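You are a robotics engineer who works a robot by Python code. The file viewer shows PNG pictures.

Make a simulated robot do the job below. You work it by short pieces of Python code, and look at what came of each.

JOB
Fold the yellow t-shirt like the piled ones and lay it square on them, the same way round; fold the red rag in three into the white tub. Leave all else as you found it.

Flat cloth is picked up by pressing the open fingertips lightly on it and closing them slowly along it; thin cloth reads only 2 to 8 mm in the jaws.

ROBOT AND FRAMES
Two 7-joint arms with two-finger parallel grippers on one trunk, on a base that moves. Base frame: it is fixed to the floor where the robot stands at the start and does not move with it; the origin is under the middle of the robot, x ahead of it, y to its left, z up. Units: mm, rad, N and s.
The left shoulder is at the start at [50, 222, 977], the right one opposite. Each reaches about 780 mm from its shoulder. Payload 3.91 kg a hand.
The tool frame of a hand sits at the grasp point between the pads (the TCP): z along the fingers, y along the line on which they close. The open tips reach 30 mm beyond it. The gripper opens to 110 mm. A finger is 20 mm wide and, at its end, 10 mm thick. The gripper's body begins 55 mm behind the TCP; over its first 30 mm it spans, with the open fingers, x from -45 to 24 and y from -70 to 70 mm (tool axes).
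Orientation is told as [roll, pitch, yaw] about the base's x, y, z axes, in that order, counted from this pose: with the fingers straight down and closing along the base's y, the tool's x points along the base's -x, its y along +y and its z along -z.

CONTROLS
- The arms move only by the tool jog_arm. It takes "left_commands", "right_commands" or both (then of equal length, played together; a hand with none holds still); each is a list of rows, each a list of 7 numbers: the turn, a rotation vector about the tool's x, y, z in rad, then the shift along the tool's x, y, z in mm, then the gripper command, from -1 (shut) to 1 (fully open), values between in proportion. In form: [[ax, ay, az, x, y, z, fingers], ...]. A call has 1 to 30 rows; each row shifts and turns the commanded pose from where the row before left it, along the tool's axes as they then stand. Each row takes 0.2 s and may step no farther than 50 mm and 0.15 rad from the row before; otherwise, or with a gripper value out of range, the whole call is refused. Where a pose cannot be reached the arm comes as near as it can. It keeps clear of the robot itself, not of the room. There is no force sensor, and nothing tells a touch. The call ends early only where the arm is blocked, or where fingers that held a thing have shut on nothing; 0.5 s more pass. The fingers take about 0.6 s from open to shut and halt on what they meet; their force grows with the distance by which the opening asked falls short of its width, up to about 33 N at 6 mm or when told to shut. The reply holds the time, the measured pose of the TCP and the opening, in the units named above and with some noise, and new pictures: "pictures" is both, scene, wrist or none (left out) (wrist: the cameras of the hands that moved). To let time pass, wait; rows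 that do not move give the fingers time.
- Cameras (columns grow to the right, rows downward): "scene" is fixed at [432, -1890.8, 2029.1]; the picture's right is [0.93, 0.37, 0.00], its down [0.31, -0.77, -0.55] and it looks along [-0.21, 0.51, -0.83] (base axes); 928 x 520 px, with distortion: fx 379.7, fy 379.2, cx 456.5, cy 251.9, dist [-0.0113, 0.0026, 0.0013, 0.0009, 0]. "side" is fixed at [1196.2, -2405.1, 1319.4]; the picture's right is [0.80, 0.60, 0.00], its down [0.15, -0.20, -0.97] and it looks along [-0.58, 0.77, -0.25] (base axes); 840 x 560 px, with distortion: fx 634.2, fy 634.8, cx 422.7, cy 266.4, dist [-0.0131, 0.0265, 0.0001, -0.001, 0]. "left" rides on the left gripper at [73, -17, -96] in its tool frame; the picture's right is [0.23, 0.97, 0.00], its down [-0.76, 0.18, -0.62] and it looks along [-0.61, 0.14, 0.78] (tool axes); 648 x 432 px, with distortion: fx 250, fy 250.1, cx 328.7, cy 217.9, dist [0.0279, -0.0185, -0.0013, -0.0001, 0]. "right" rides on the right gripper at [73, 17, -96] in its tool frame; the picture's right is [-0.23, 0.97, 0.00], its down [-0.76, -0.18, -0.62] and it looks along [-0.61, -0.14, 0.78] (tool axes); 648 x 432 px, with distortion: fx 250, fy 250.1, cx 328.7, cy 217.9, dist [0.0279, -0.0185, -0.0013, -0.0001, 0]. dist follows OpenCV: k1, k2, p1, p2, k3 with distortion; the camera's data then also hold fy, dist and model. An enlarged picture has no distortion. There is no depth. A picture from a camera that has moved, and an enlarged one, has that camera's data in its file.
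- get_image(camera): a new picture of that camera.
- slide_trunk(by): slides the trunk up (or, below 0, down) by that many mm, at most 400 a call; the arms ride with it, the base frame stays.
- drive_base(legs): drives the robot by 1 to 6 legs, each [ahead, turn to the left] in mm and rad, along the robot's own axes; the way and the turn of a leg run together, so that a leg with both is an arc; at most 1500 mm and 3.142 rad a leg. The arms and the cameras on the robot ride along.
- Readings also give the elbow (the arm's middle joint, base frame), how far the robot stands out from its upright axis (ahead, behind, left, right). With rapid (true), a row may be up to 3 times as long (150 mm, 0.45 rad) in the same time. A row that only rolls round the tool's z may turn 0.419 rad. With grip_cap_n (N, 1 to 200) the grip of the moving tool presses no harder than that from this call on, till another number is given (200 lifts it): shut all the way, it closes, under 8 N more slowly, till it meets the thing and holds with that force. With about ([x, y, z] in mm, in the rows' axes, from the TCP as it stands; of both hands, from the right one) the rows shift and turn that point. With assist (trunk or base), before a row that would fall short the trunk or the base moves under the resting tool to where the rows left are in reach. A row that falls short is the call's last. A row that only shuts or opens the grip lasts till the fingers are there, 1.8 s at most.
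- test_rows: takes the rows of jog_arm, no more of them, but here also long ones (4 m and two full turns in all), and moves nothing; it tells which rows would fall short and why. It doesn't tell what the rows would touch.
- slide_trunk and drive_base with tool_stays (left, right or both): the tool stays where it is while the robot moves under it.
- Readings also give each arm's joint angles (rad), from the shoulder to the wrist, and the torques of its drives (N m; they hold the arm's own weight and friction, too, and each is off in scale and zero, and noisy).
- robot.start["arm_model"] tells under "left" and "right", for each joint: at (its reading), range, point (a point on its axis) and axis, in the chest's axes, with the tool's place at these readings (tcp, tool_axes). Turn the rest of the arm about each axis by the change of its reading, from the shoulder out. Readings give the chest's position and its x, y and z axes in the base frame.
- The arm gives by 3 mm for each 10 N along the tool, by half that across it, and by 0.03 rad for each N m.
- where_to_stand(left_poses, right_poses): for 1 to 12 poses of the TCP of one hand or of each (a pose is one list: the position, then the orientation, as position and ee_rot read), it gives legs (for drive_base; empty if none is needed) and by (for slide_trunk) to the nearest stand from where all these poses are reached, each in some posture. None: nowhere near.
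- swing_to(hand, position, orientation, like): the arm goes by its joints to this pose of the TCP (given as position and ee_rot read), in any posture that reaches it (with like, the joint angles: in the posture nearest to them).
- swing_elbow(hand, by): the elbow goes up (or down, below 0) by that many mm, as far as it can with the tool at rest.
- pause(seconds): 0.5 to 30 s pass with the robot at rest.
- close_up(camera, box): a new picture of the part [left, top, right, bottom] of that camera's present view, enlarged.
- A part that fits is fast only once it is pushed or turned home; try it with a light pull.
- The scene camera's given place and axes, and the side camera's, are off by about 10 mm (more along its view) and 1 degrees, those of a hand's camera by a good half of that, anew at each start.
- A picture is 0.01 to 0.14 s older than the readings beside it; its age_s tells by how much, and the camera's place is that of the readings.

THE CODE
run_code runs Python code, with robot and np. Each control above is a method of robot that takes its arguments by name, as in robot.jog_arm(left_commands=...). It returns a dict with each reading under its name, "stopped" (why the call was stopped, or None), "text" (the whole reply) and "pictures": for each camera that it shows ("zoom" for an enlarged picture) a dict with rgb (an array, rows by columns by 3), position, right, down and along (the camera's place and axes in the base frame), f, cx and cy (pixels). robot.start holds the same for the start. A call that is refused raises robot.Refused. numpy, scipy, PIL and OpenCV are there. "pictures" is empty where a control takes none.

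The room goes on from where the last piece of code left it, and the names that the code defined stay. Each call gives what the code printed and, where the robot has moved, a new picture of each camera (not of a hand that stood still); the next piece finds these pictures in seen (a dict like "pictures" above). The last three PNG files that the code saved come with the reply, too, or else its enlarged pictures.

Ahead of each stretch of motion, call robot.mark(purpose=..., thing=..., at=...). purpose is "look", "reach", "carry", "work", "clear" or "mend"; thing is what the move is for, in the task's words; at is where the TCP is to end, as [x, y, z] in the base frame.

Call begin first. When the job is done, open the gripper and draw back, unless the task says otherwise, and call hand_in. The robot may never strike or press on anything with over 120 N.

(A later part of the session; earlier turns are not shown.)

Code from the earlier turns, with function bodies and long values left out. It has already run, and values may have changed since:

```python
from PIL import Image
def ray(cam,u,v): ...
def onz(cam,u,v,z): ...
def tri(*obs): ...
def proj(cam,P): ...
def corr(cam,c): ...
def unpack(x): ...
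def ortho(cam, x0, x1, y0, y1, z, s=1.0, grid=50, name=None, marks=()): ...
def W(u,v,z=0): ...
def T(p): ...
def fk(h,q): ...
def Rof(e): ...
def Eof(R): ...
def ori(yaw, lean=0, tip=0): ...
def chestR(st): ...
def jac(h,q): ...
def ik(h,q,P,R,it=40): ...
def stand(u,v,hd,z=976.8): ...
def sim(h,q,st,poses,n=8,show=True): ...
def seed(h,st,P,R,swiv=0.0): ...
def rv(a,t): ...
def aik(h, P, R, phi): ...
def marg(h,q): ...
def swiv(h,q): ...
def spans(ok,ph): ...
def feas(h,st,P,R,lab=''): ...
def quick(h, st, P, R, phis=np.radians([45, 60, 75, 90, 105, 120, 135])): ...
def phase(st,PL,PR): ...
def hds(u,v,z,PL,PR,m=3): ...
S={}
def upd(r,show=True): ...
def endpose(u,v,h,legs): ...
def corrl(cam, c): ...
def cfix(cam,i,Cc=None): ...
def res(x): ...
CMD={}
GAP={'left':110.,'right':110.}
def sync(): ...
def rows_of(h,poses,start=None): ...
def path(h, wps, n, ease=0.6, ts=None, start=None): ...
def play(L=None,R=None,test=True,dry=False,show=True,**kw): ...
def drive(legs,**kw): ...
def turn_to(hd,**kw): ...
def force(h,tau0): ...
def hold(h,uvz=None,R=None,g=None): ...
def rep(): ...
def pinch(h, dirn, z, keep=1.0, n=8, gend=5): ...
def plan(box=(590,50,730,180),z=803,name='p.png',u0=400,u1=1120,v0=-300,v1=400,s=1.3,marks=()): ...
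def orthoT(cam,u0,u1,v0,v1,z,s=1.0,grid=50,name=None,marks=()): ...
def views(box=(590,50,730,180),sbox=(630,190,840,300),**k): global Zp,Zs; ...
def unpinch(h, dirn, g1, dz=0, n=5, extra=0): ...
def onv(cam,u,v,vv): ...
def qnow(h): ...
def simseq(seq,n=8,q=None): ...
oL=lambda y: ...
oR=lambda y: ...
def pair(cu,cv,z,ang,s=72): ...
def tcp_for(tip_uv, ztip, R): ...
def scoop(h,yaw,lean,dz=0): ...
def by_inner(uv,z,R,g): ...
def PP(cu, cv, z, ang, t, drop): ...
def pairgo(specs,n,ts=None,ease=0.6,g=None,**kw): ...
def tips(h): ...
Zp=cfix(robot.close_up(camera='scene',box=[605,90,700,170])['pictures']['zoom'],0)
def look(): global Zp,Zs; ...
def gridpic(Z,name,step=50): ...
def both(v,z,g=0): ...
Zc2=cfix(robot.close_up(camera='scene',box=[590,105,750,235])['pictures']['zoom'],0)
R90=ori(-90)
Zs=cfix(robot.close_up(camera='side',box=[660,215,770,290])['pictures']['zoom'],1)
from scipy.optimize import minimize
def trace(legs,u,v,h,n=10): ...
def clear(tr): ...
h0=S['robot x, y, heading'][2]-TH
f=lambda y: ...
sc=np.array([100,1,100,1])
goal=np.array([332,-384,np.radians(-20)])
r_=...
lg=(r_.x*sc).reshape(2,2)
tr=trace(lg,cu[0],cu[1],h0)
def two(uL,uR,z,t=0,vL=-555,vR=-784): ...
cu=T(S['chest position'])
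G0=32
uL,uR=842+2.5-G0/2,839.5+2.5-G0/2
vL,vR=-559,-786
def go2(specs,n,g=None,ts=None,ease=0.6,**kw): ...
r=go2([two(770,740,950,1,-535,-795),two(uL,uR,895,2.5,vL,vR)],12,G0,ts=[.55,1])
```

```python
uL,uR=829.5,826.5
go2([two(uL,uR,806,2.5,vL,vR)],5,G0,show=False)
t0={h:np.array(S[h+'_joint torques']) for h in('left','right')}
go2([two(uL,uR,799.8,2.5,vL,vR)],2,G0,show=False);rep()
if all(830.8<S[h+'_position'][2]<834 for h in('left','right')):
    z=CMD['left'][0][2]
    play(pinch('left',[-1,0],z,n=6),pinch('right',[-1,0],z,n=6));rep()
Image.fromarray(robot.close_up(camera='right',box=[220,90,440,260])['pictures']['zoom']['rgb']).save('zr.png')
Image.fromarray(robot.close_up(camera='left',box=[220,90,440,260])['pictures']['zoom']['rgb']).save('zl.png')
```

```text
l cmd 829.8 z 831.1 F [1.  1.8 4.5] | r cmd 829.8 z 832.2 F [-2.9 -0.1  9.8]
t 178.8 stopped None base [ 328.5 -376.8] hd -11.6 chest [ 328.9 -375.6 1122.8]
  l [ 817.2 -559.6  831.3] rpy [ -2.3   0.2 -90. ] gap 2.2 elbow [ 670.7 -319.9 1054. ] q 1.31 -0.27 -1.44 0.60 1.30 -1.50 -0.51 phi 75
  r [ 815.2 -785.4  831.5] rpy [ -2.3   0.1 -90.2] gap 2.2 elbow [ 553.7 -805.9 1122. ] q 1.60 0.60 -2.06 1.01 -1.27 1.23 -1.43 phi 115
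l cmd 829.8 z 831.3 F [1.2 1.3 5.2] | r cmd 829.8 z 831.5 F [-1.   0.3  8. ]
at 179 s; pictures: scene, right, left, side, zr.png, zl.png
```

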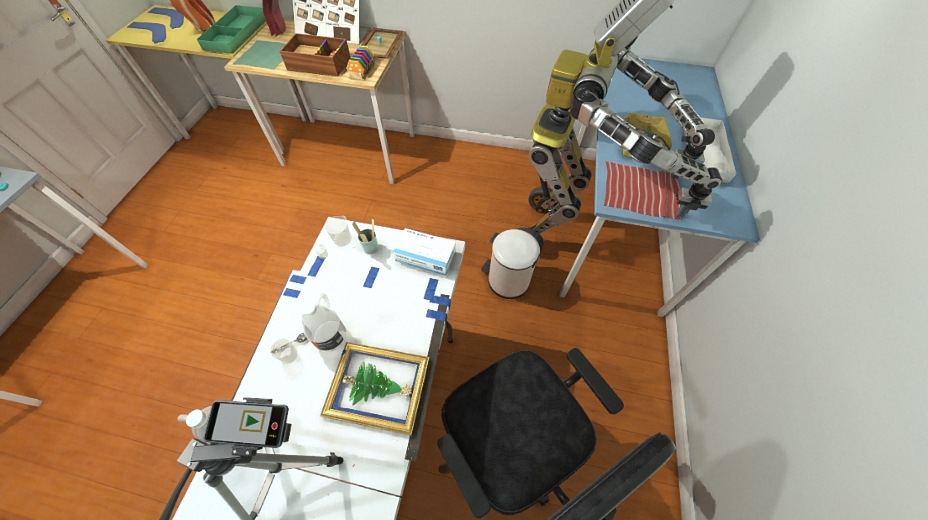

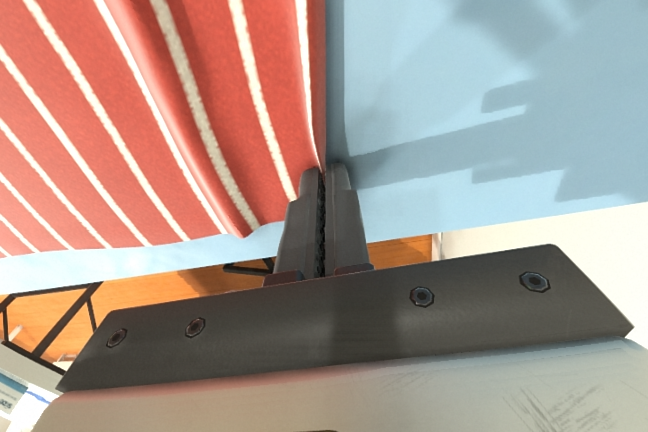

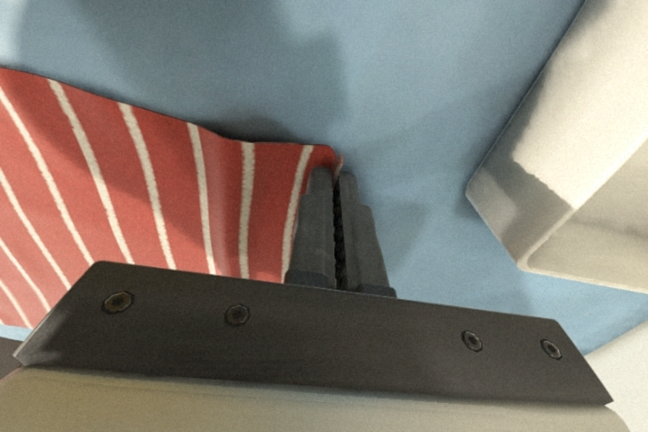

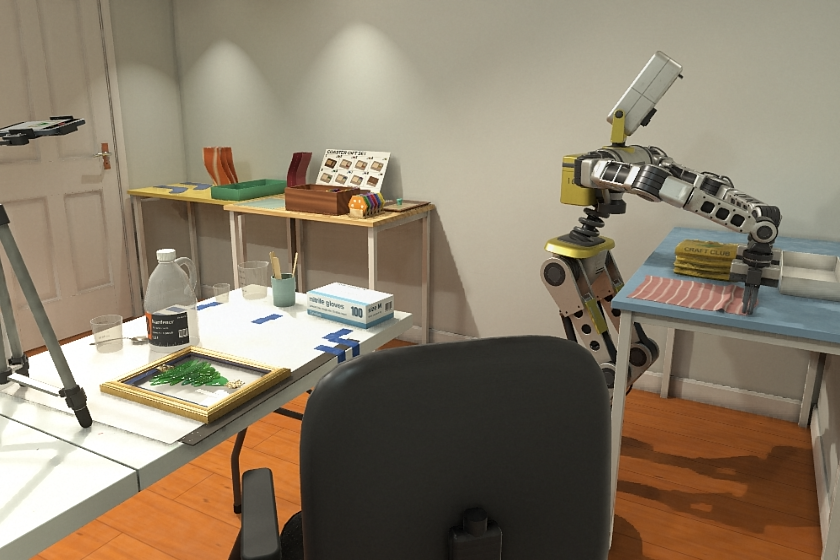

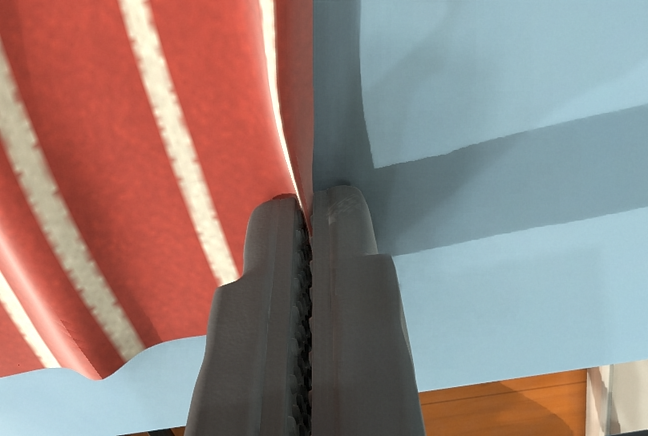

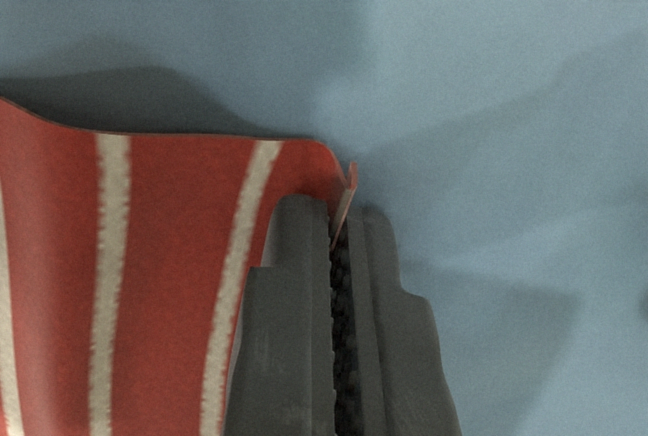

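```python
robot.mark(purpose='work',thing='red rag',at=W(650,-672,843).tolist())
vL,vR=-559,-785.5
go2([two(814,811,828,2,vL,vR),two(786,783,864,1,vL,vR),two(737,734,879,0,vL,vR),two(685,682,856,0,vL,vR),two(652,649,815,0,vL,vR)],20)
cl=cfix(robot.get_image(camera='left')['pictures']['left'],2);cr=cfix(robot.get_image(camera='right')['pictures']['right'],3)
def ragview():
    global Zp,Zs
    Zp=cfix(robot.close_up(camera='scene',box=[592,150,705,230])['pictures']['zoom'],0)
    orthoT(Zp,470,880,-850,-480,805,2,name='p.png')
    Zs=cfix(robot.close_up(camera='side',box=[615,250,785,335])['pictures']['zoom'],1);Image.fromarray(Zs['rgb']).save('zs.png')
ragview()
```

```text
t 183.3 stopped None base [ 328.6 -376.8] hd -11.6 chest [ 329.5 -376.  1121.4]
  l [ 652.4 -559.3  843.3] rpy [ -0.3   0.1 -90. ] gap 2.2 elbow [ 687.9 -272.9 1033. ] q 1.26 -0.10 -1.54 1.46 1.26 -1.59 0.18 phi 76
  r [ 649.  -784.8  843.5] rpy [ -0.2   0.  -90.2] gap 2.2 elbow [ 403.9 -893.4 1141. ] q 1.81 1.19 -2.16 1.90 -1.60 1.20 -1.08 phi 107
at 183 s; pictures: scene, right, left, side, p.png, zs.png
```

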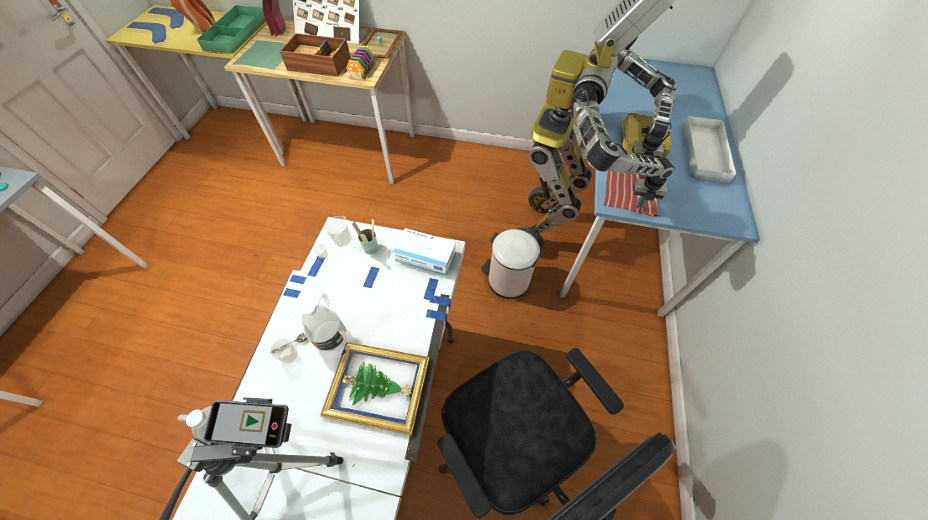

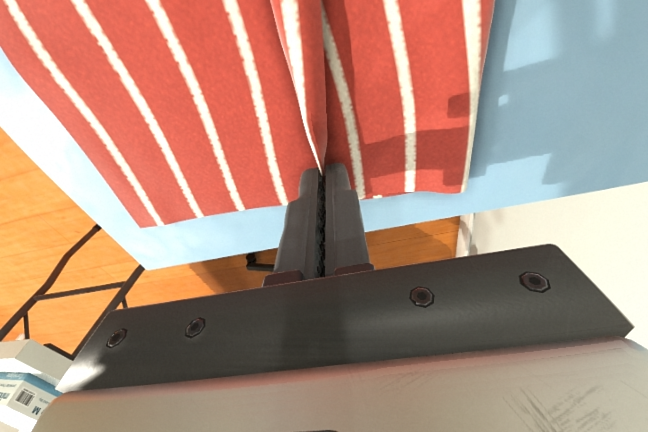

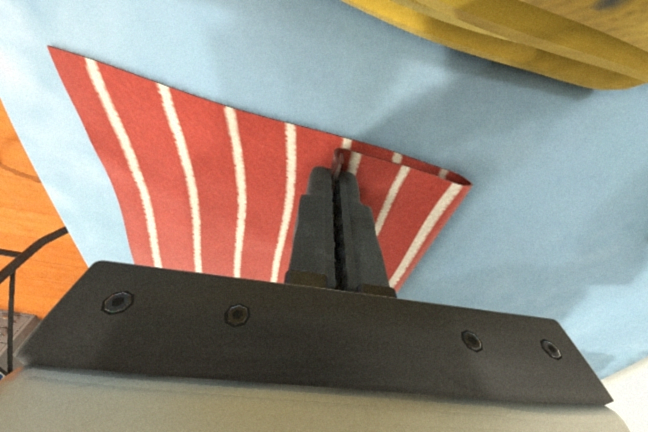

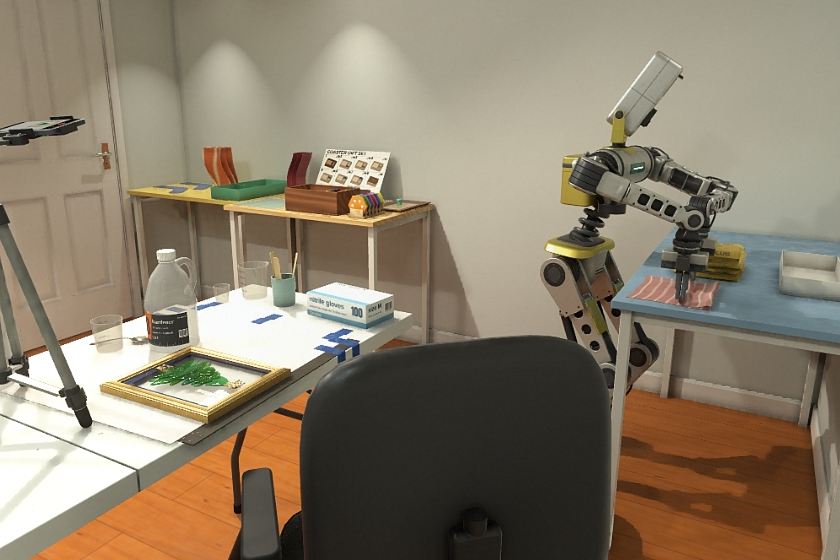

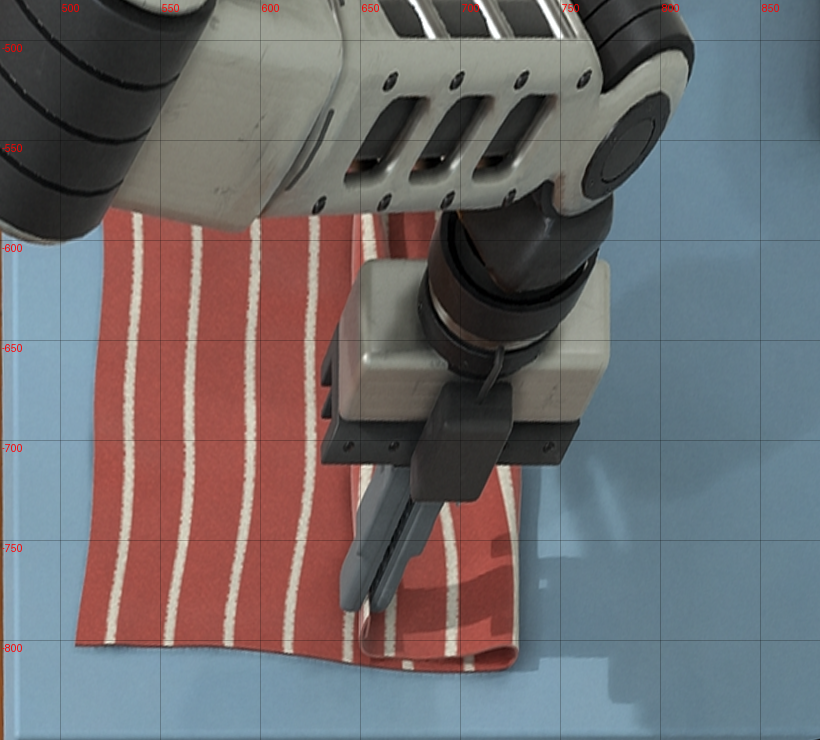

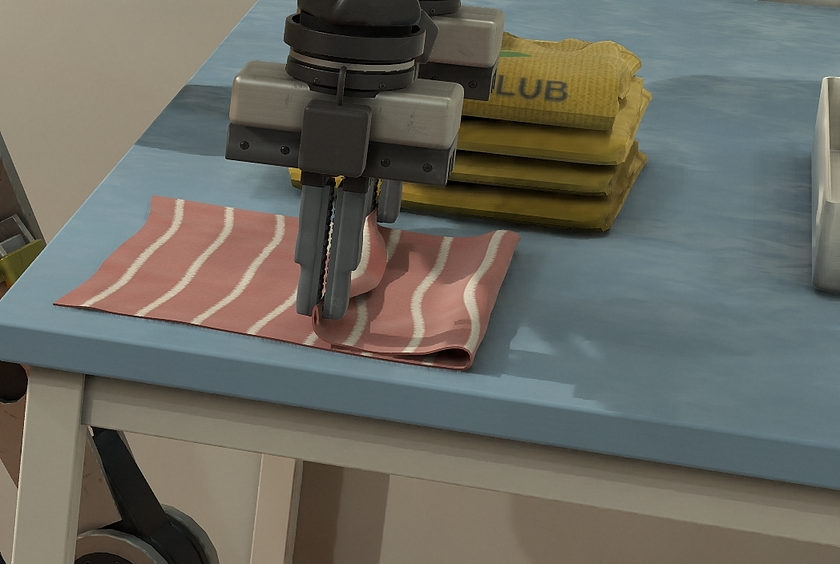

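```python
GAP['left']=GAP['right']=3
G0=32
specs=[two(634,631,809,0,vL,vR),two(612,609,807,0,vL,vR),two(606,603,830,0,vL,vR),two(570,567,858,-1,-556,-782),two(526.5,523.5,838,-2,-553,-780)]
go2(specs,22,[40,G0,G0,G0,G0],ts=[.2,.42,.55,.76,1],ease=0.2)
cl=cfix(robot.get_image(camera='left')['pictures']['left'],2);cr=cfix(robot.get_image(camera='right')['pictures']['right'],3)
orthoT(cl,480,760,-640,-500,802,3,grid=10,name='pl.png');orthoT(cr,480,760,-850,-700,802,3,grid=10,name='pr.png')
Zs=cfix(robot.close_up(camera='side',box=[615,250,785,335])['pictures']['zoom'],1);Image.fromarray(Zs['rgb']).save('zs.png')
```

```text
t 188.2 stopped None base [ 328.6 -376.8] hd -11.6 chest [ 329.7 -376.  1121.7]
  l [ 525.4 -554.3  866.5] rpy [  1.7   0.  -89.9] gap 32.9 elbow [ 668.4 -308.4 1029. ] q 1.24 -0.24 -1.59 1.76 1.24 -1.71 0.61 phi 74
  r [ 523.4 -778.2  865.9] rpy [  1.9  -0.1 -90.2] gap 32.6 elbow [ 256.6 -891.4 1106. ] q 1.85 1.71 -2.11 2.36 -1.80 1.38 -1.09 phi 94
at 188 s; pictures: scene, right, left, side, pl.png, pr.png, zs.png
```

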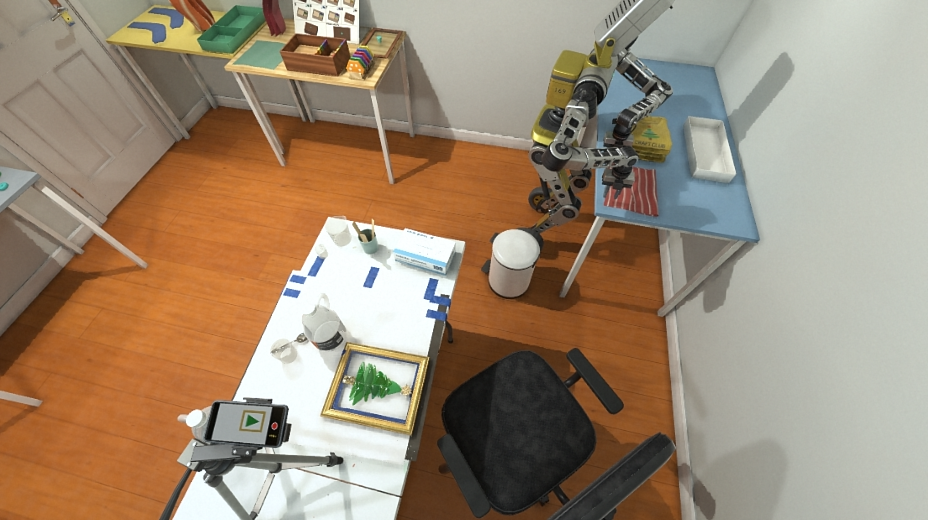

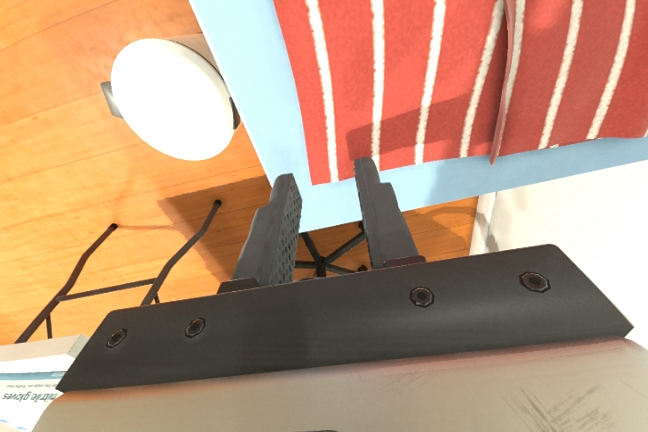

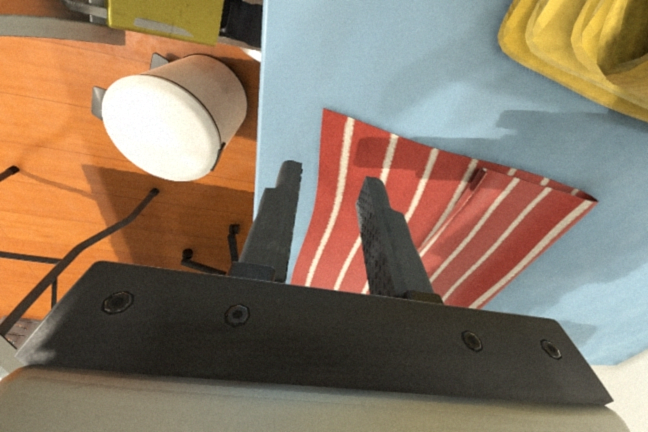

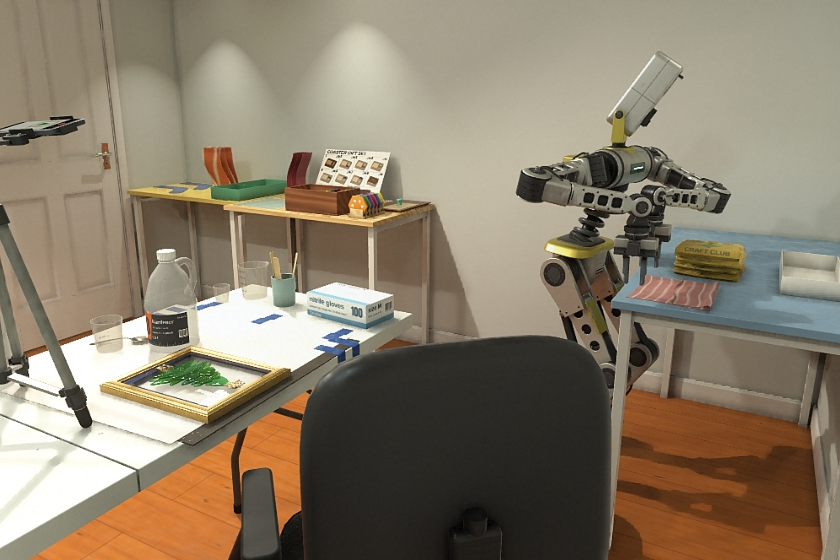

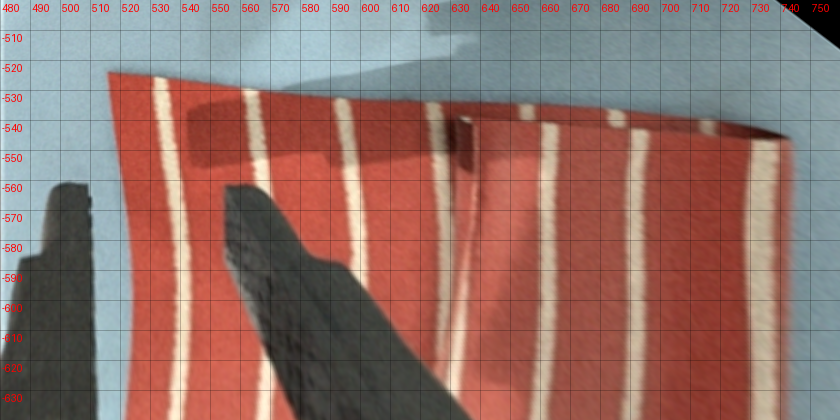

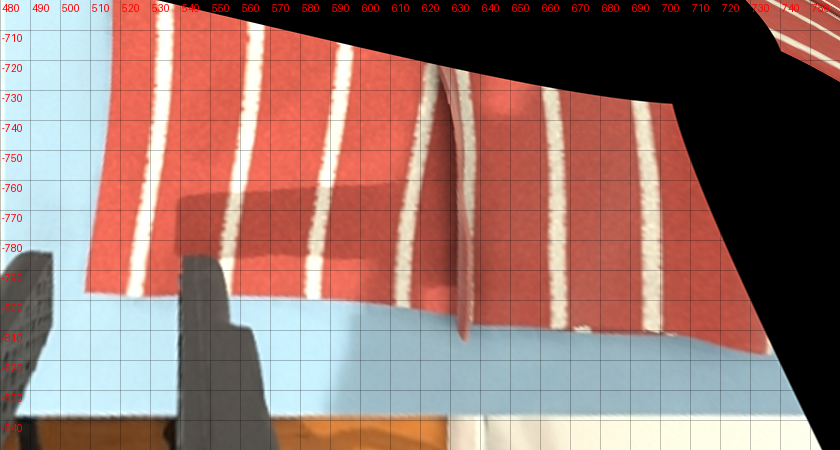

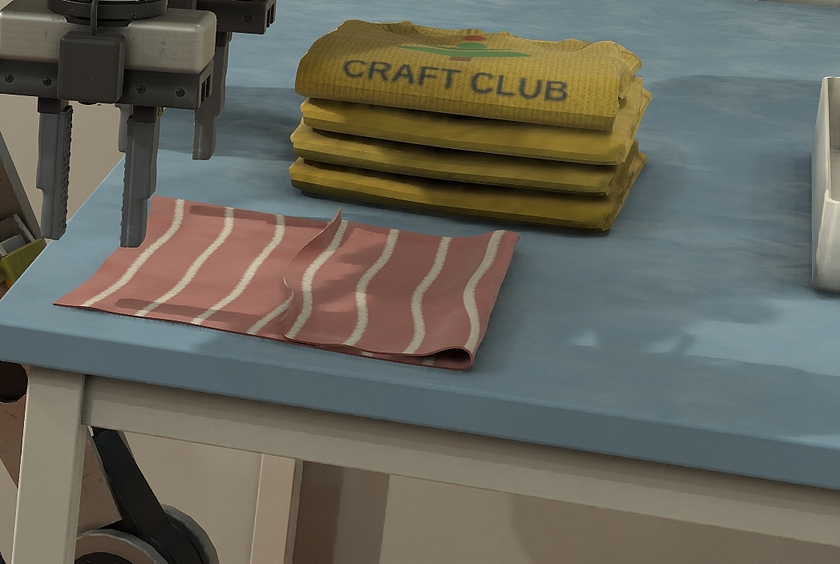

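```python
robot.mark(purpose='reach',thing='red rag',at=W(529,-662,831).tolist())
vL,vR=-548,-775;uL,uR=517.5-2.5+16,510-2.5+16
go2([two(uL,uR,818,-2,vL,vR),two(uL,uR,805,-2,vL,vR)],5,G0,show=False)
t0={h:np.array(S[h+'_joint torques']) for h in('left','right')}
go2([two(uL,uR,799.8,-2,vL,vR)],2,G0,show=False);rep()
if all(830.5<S[h+'_position'][2]<834 for h in('left','right')):
    z=CMD['left'][0][2]
    play(pinch('left',[1,0],z,n=6),pinch('right',[1,0],z,n=6));rep()
Image.fromarray(robot.close_up(camera='right',box=[220,90,440,260])['pictures']['zoom']['rgb']).save('zr.png')
Image.fromarray(robot.close_up(camera='left',box=[220,90,440,260])['pictures']['zoom']['rgb']).save('zl.png')
```

```text
l cmd 829.8 z 831.0 F [1.4 0.8 7.5] | r cmd 829.8 z 830.9 F [-2.3 -0.8 13.3]
t 192.3 stopped None base [ 328.6 -376.8] hd -11.6 chest [ 329.  -375.4 1121.7]
  l [ 542.9 -548.8  831.3] rpy [  2.1  -0.1 -89.8] gap 2.2 elbow [ 671.6 -293.7 1015. ] q 1.20 -0.18 -1.66 1.73 1.18 -1.64 0.55 phi 74
  r [ 536.3 -773.4  831.2] rpy [  2.3   0.  -90. ] gap 2.6 elbow [ 285.  -897.7 1112. ] q 1.76 1.60 -2.17 2.29 -1.88 1.23 -1.02 phi 101
l cmd 829.8 z 831.3 F [ 0.7 -0.3  7.2] | r cmd 829.8 z 831.2 F [-1.5  1.3  7.9]
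at 192 s; pictures: scene, right, left, side, zr.png, zl.png
```

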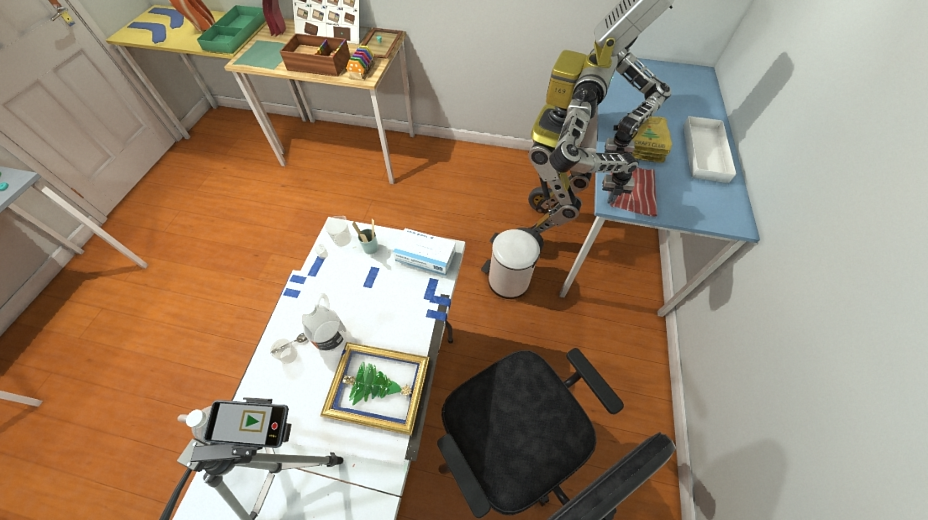

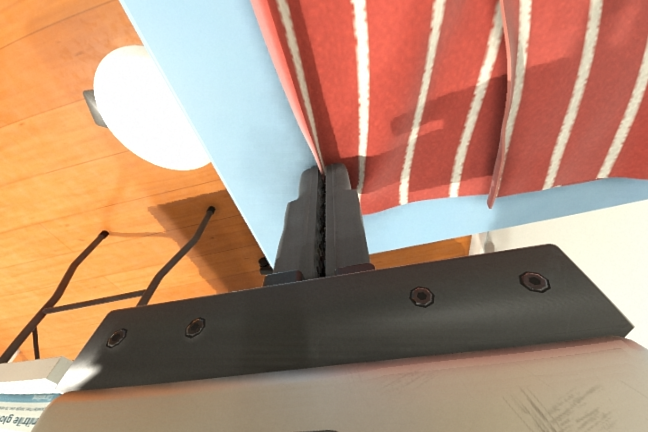

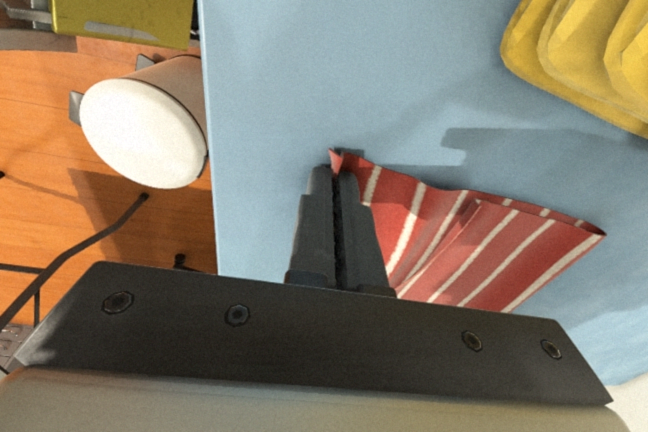

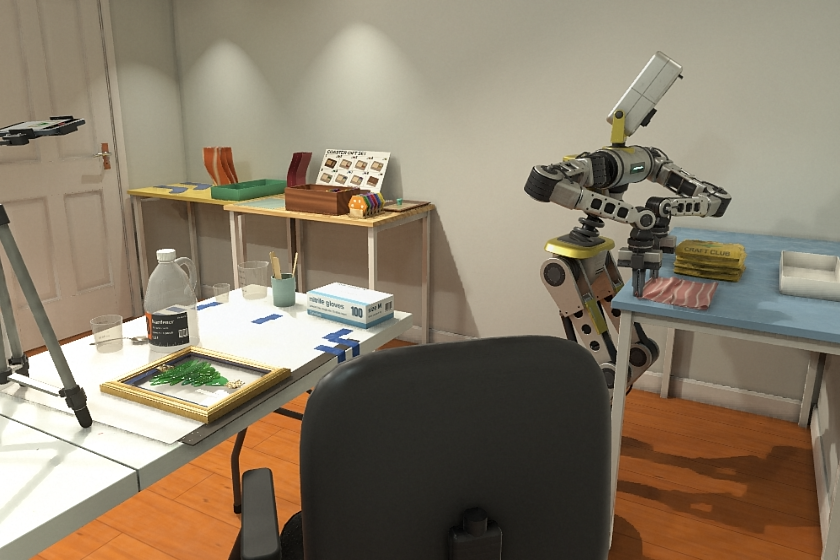

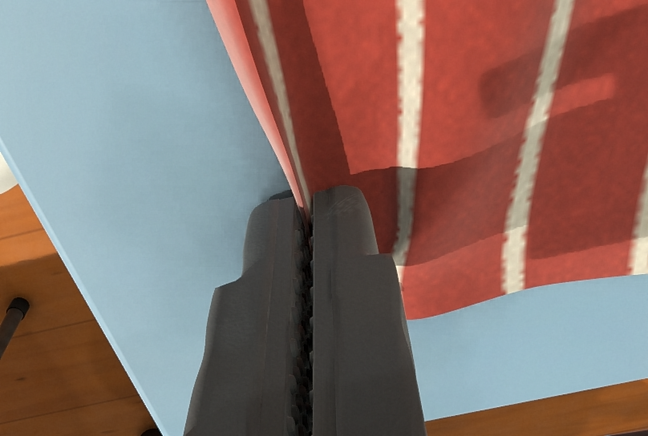

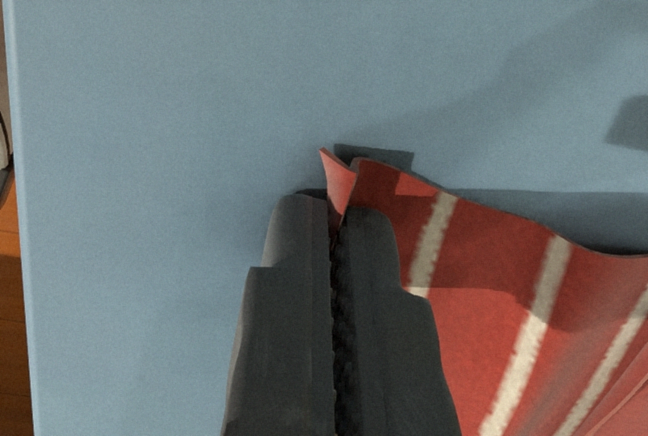

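```python
print(GAP, CMD)
ragview()
```

```text
{'left': 0, 'right': 0} {'left': (array([ 619.3, -460.6,  829.8]), array([[-0.1,  1. ,  0. ],
       [ 1. ,  0.1,  0. ],
       [ 0. ,  0. , -1. ]])), 'right': (array([ 645.8, -686.1,  829.8]), array([[-0.1,  1. ,  0. ],
       [ 1. ,  0.1,  0. ],
       [ 0. ,  0. , -1. ]]))}
at 192 s; pictures: p.png, zs.png
```

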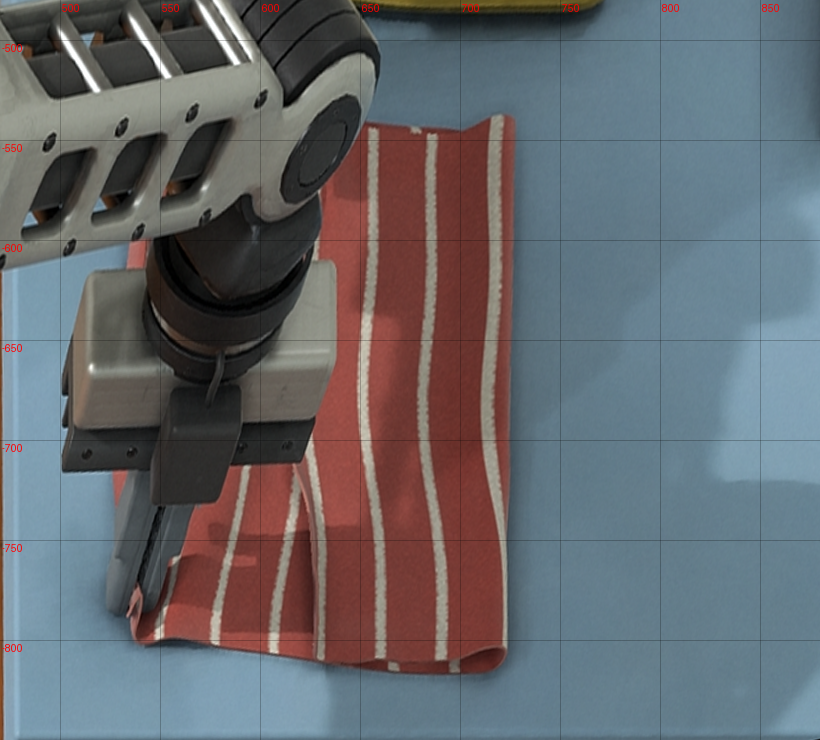

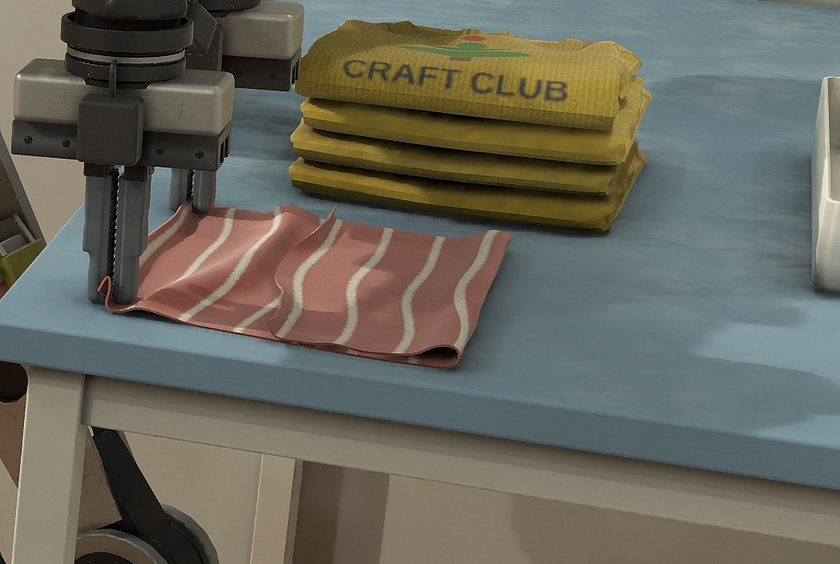

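```python
vL,vR=-548,-775
robot.mark(purpose='work',thing='red rag',at=[float(x) for x in W(698,vL,848)])
r=go2([two(541,533,828,-2,vL,vR),two(570,563,860,-1,vL,vR),two(619,613,874,0,vL,vR),two(668,662,853,0,vL,vR),two(698,693.5,818,0,vL,vR)],20)
ragview()
```

```text
t 196.8 stopped None base [ 328.6 -376.8] hd -11.6 chest [ 329.5 -376.  1121.9]
  l [ 698.7 -548.6  846.9] rpy [  0.   -0.2 -89.9] gap 2.2 elbow [ 693.  -259.5 1035. ] q 1.27 -0.05 -1.50 1.38 1.26 -1.59 0.05 phi 75
  r [ 693.4 -773.8  847.1] rpy [  0.2  -0.2 -90.1] gap 2.6 elbow [ 443.2 -881.2 1134. ] q 1.70 1.06 -2.02 1.75 -1.57 1.23 -1.09 phi 106
at 197 s; pictures: scene, right, left, side, p.png, zs.png
```

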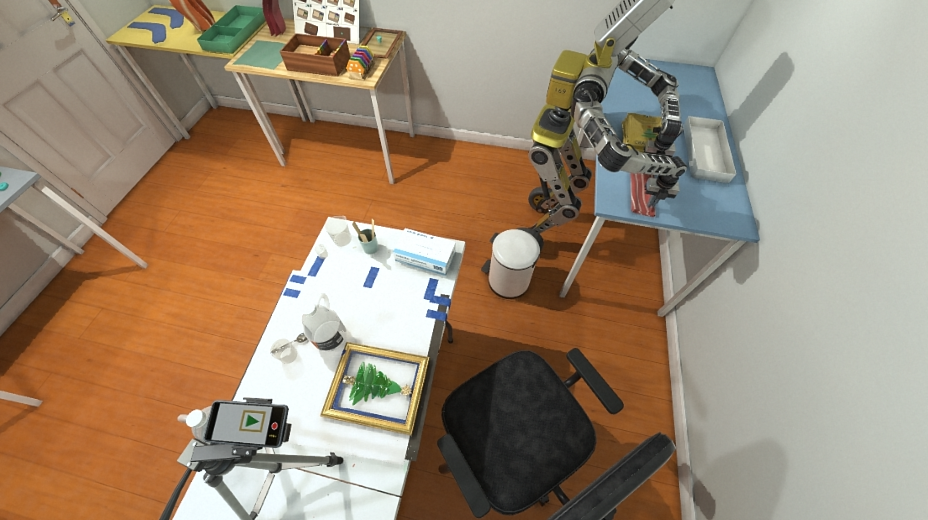

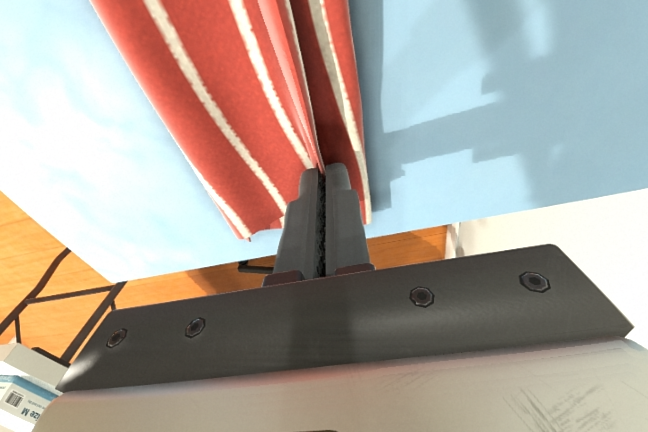

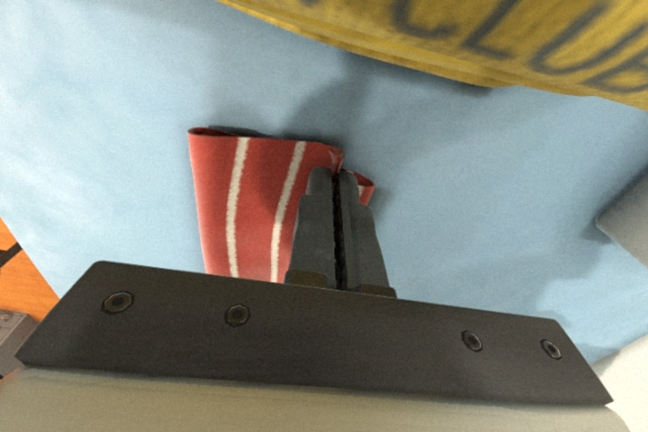

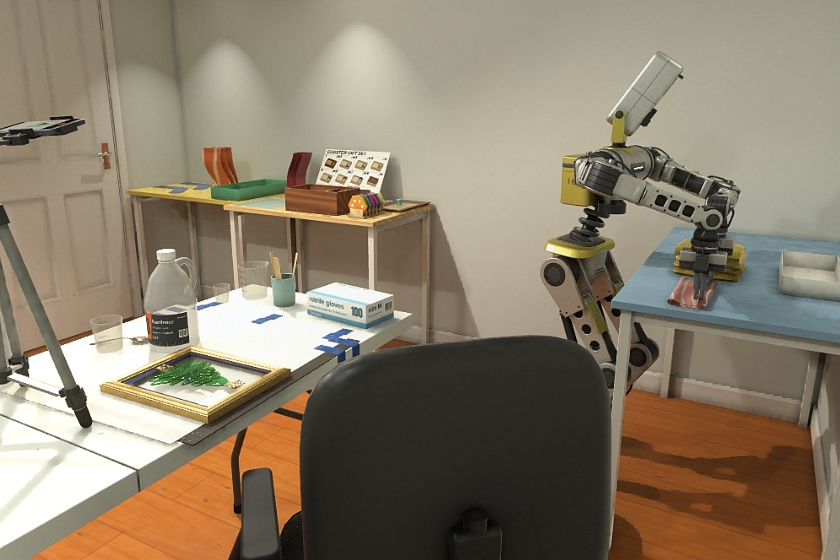

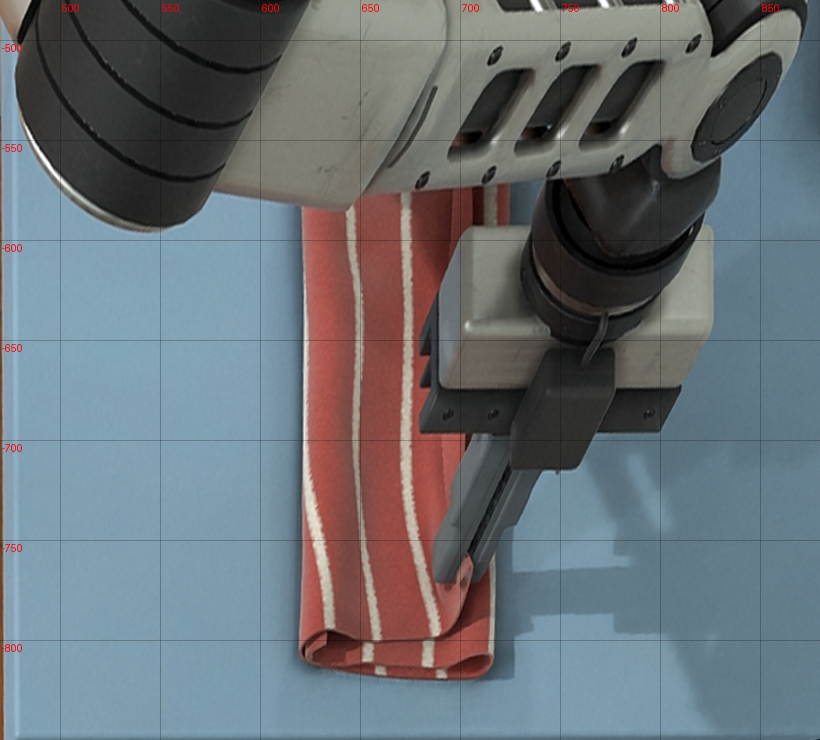

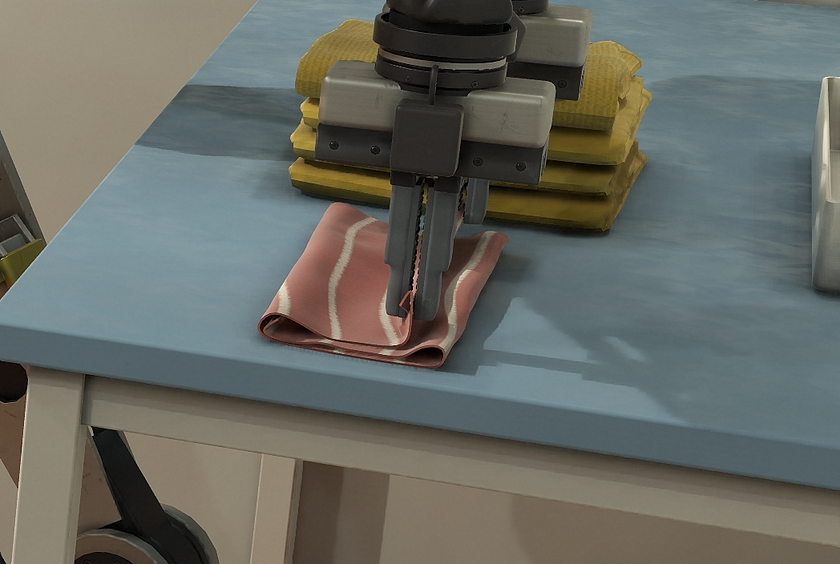

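```python
Z1=robot.close_up(camera='side',box=[655,265,740,322])['pictures']['zoom'];Image.fromarray(Z1['rgb']).save('a.png')
Z2=robot.close_up(camera='left',box=[170,90,410,250])['pictures']['zoom'];Image.fromarray(Z2['rgb']).save('b.png')
Z3=robot.close_up(camera='right',box=[190,90,430,250])['pictures']['zoom'];Image.fromarray(Z3['rgb']).save('c.png')
print(Z1['rgb'].shape,Z2['rgb'].shape)
```

```text
(564, 840, 3) (436, 648, 3)
at 197 s; pictures: a.png, b.png, c.png
```

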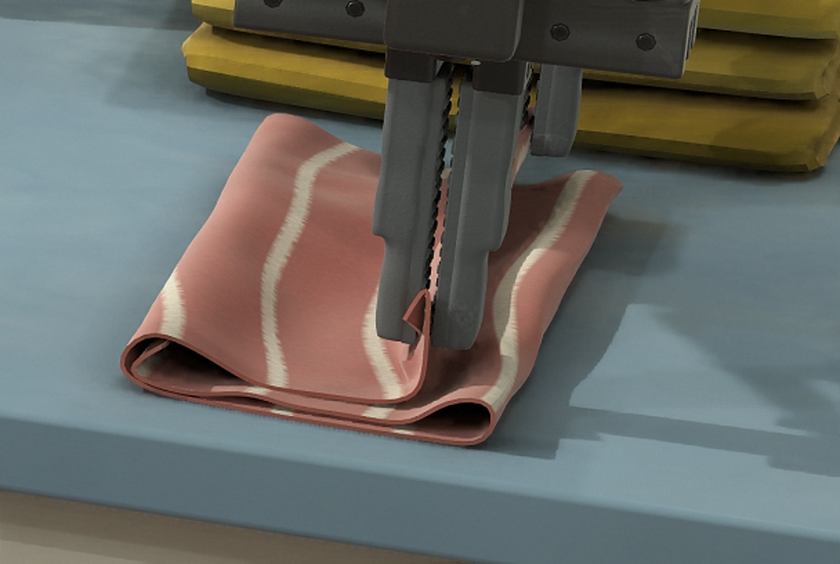

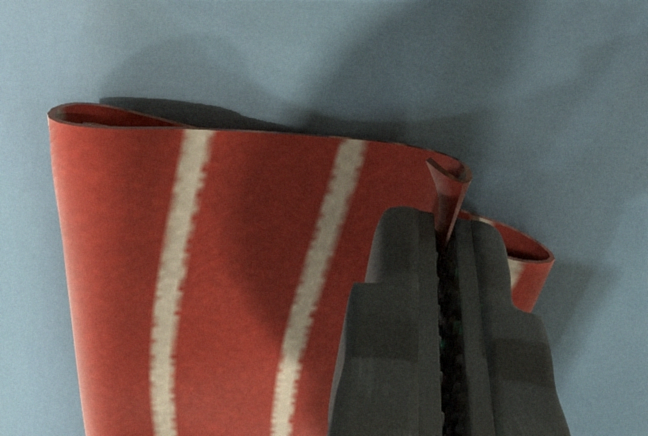

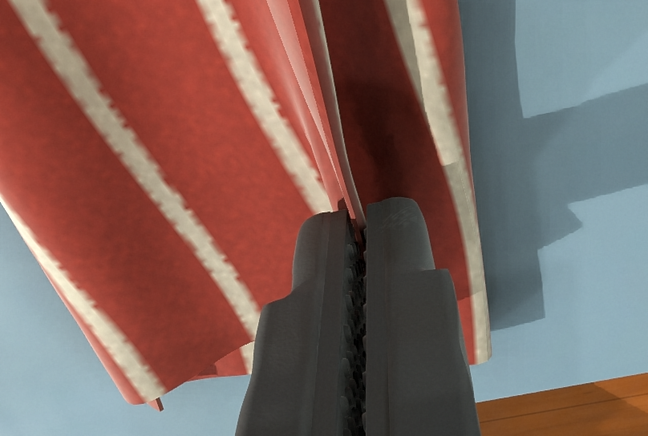

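```python
c1,c2,c3=cfix(Z1,1),cfix(Z2,2),cfix(Z3,3)
def onv(cam,x,y,v):
    o,d=ray(cam,x,y);o=T(o);d=T(d);return o+d*(v-o[1])/d[1]
print('side: bottom layer', T(onz(c1,300,420,802)), T(onz(c1,470,444,802)))
v0=T(onz(c1,300,420,802))[1]
for n,(x,y) in dict(nearfold=(121,362),neartop=(155,335),farfold=(496,415),fartop=(470,400),crest=(427,290),tail=(405,315),low=(390,403),tipL=(395,340),tipR=(455,348)).items():print(n,onv(c1,x,y,v0), onv(c1,x,y,-784))
print('left cam near fold',T(onz(c2,48,115,812)),'far fold',T(onz(c2,555,258,808)),'tip',T(onz(c2,450,215,817)))
print('right cam near',T(onz(c3,135,403,812)),'far',T(onz(c3,492,360,808)),T(onz(c3,460,0,808)))
print(tri((c1,121,362),(c3,135,403)))
print(T(tri((c1,496,415),(c3,492,360))[0]),T(tri((c1,121,362),(c3,135,403))[0]))
print(T(tri((c1,623,182),(c2,555,258))[0]),T(tri((c1,268,118),(c2,48,115))[0]))
```

```text
side: bottom layer [ 667.2 -820.2  802. ] [ 709.4 -819.4  802. ]
nearfold [ 620.7 -820.2  810.9] [ 616.5 -784.   800.3]
neartop [ 628.6 -820.2  819.9] [ 624.5 -784.   809.4]
farfold [ 714.9 -820.2  811.2] [ 712.6 -784.   800.6]
fartop [ 708.2 -820.2  814.3] [ 705.8 -784.   803.7]
crest [ 694.5 -820.2  842.8] [ 691.9 -784.   832.7]
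tail [ 689.9 -820.2  835.1] [ 687.2 -784.   824.9]
low [ 688.9 -820.2  810.3] [ 686.1 -784.   799.6]
tipL [ 688.2 -820.2  827.9] [ 685.4 -784.   817.5]
tipR [ 703.  -820.2  828. ] [ 700.5 -784.   817.7]
left cam near fold [ 622.3 -537.1  812. ] far fold [ 726.3 -547.6  808. ] tip [ 699.5 -537.9  817. ]
right cam near [ 622.3 -807.   812. ] far [ 713.6 -818.1  808. ] [ 718.2 -733.7  808. ]
(array([ 733.8, -708.5,  808. ]), [0.0, 0.0])
[ 714.1 -816.3  810.1] [ 619.6 -810.2  808. ]
[ 725.2 -546.9  809.2] [ 622.6 -536.9  812.5]
at 197 s; pictures: none, as the robot has not moved
```

```python
GAP['left']=GAP['right']=3
robot.mark(purpose='work',thing='red rag',at=[float(x) for x in W(738,vL,843)])
def seg(h,u0,v):
    R=ori(-90,0,0);out=[]
    for du,zt,g in [(3,816.5,9),(8,815,19),(13,813.5,27),(20,813,28),(28,813,28),(35,813,28),(39,813.5,28),(39.5,822,28),(39.5,836,28)]:
        out.append((W(u0+du,v,zt+30),R,g))
    return out
r=play(seg('left',698,vL),seg('right',693.5,vR))
if r is not None and not r['stopped']:
    vL,vR=-568,-779
    robot.mark(purpose='reach',thing='red rag',at=[float(x) for x in W(636,vL,880)])
    r=go2([two(722,717,856,-1,-551,-776),two(670,666,862,-2,-562,-778),two(636,633,850,-3,vL,vR)],7,g=[32,38,40])
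ragview()
```

```text
t 199.0 stopped None base [ 328.5 -376.8] hd -11.6 chest [ 329.5 -376.2 1121.3]
  l [ 737.4 -548.4  865. ] rpy [ -0.1   0.3 -89.9] gap 27.4 elbow [ 696.5 -263.1 1053. ] q 1.33 -0.06 -1.48 1.25 1.31 -1.60 -0.07 phi 77
  r [ 732.6 -774.2  864.9] rpy [  0.2  -0.2 -90.1] gap 26.6 elbow [ 472.6 -867.4 1141. ] q 1.72 0.95 -2.00 1.60 -1.49 1.26 -1.15 phi 106
t 200.7 stopped None base [ 328.6 -376.8] hd -11.6 chest [ 329.5 -376.  1121.9]
  l [ 634.4 -568.5  878.8] rpy [  2.8   0.1 -89.8] gap 40.3 elbow [ 686.7 -287.9 1052. ] q 1.32 -0.15 -1.52 1.52 1.27 -1.66 0.28 phi 77
  r [ 630.7 -777.6  878.7] rpy [  2.9   0.1 -90.1] gap 39.6 elbow [ 367.5 -900.1 1133.9] q 1.79 1.32 -2.01 2.04 -1.65 1.30 -1.04 phi 100
at 201 s; pictures: scene, right, left, side, p.png, zs.png
```

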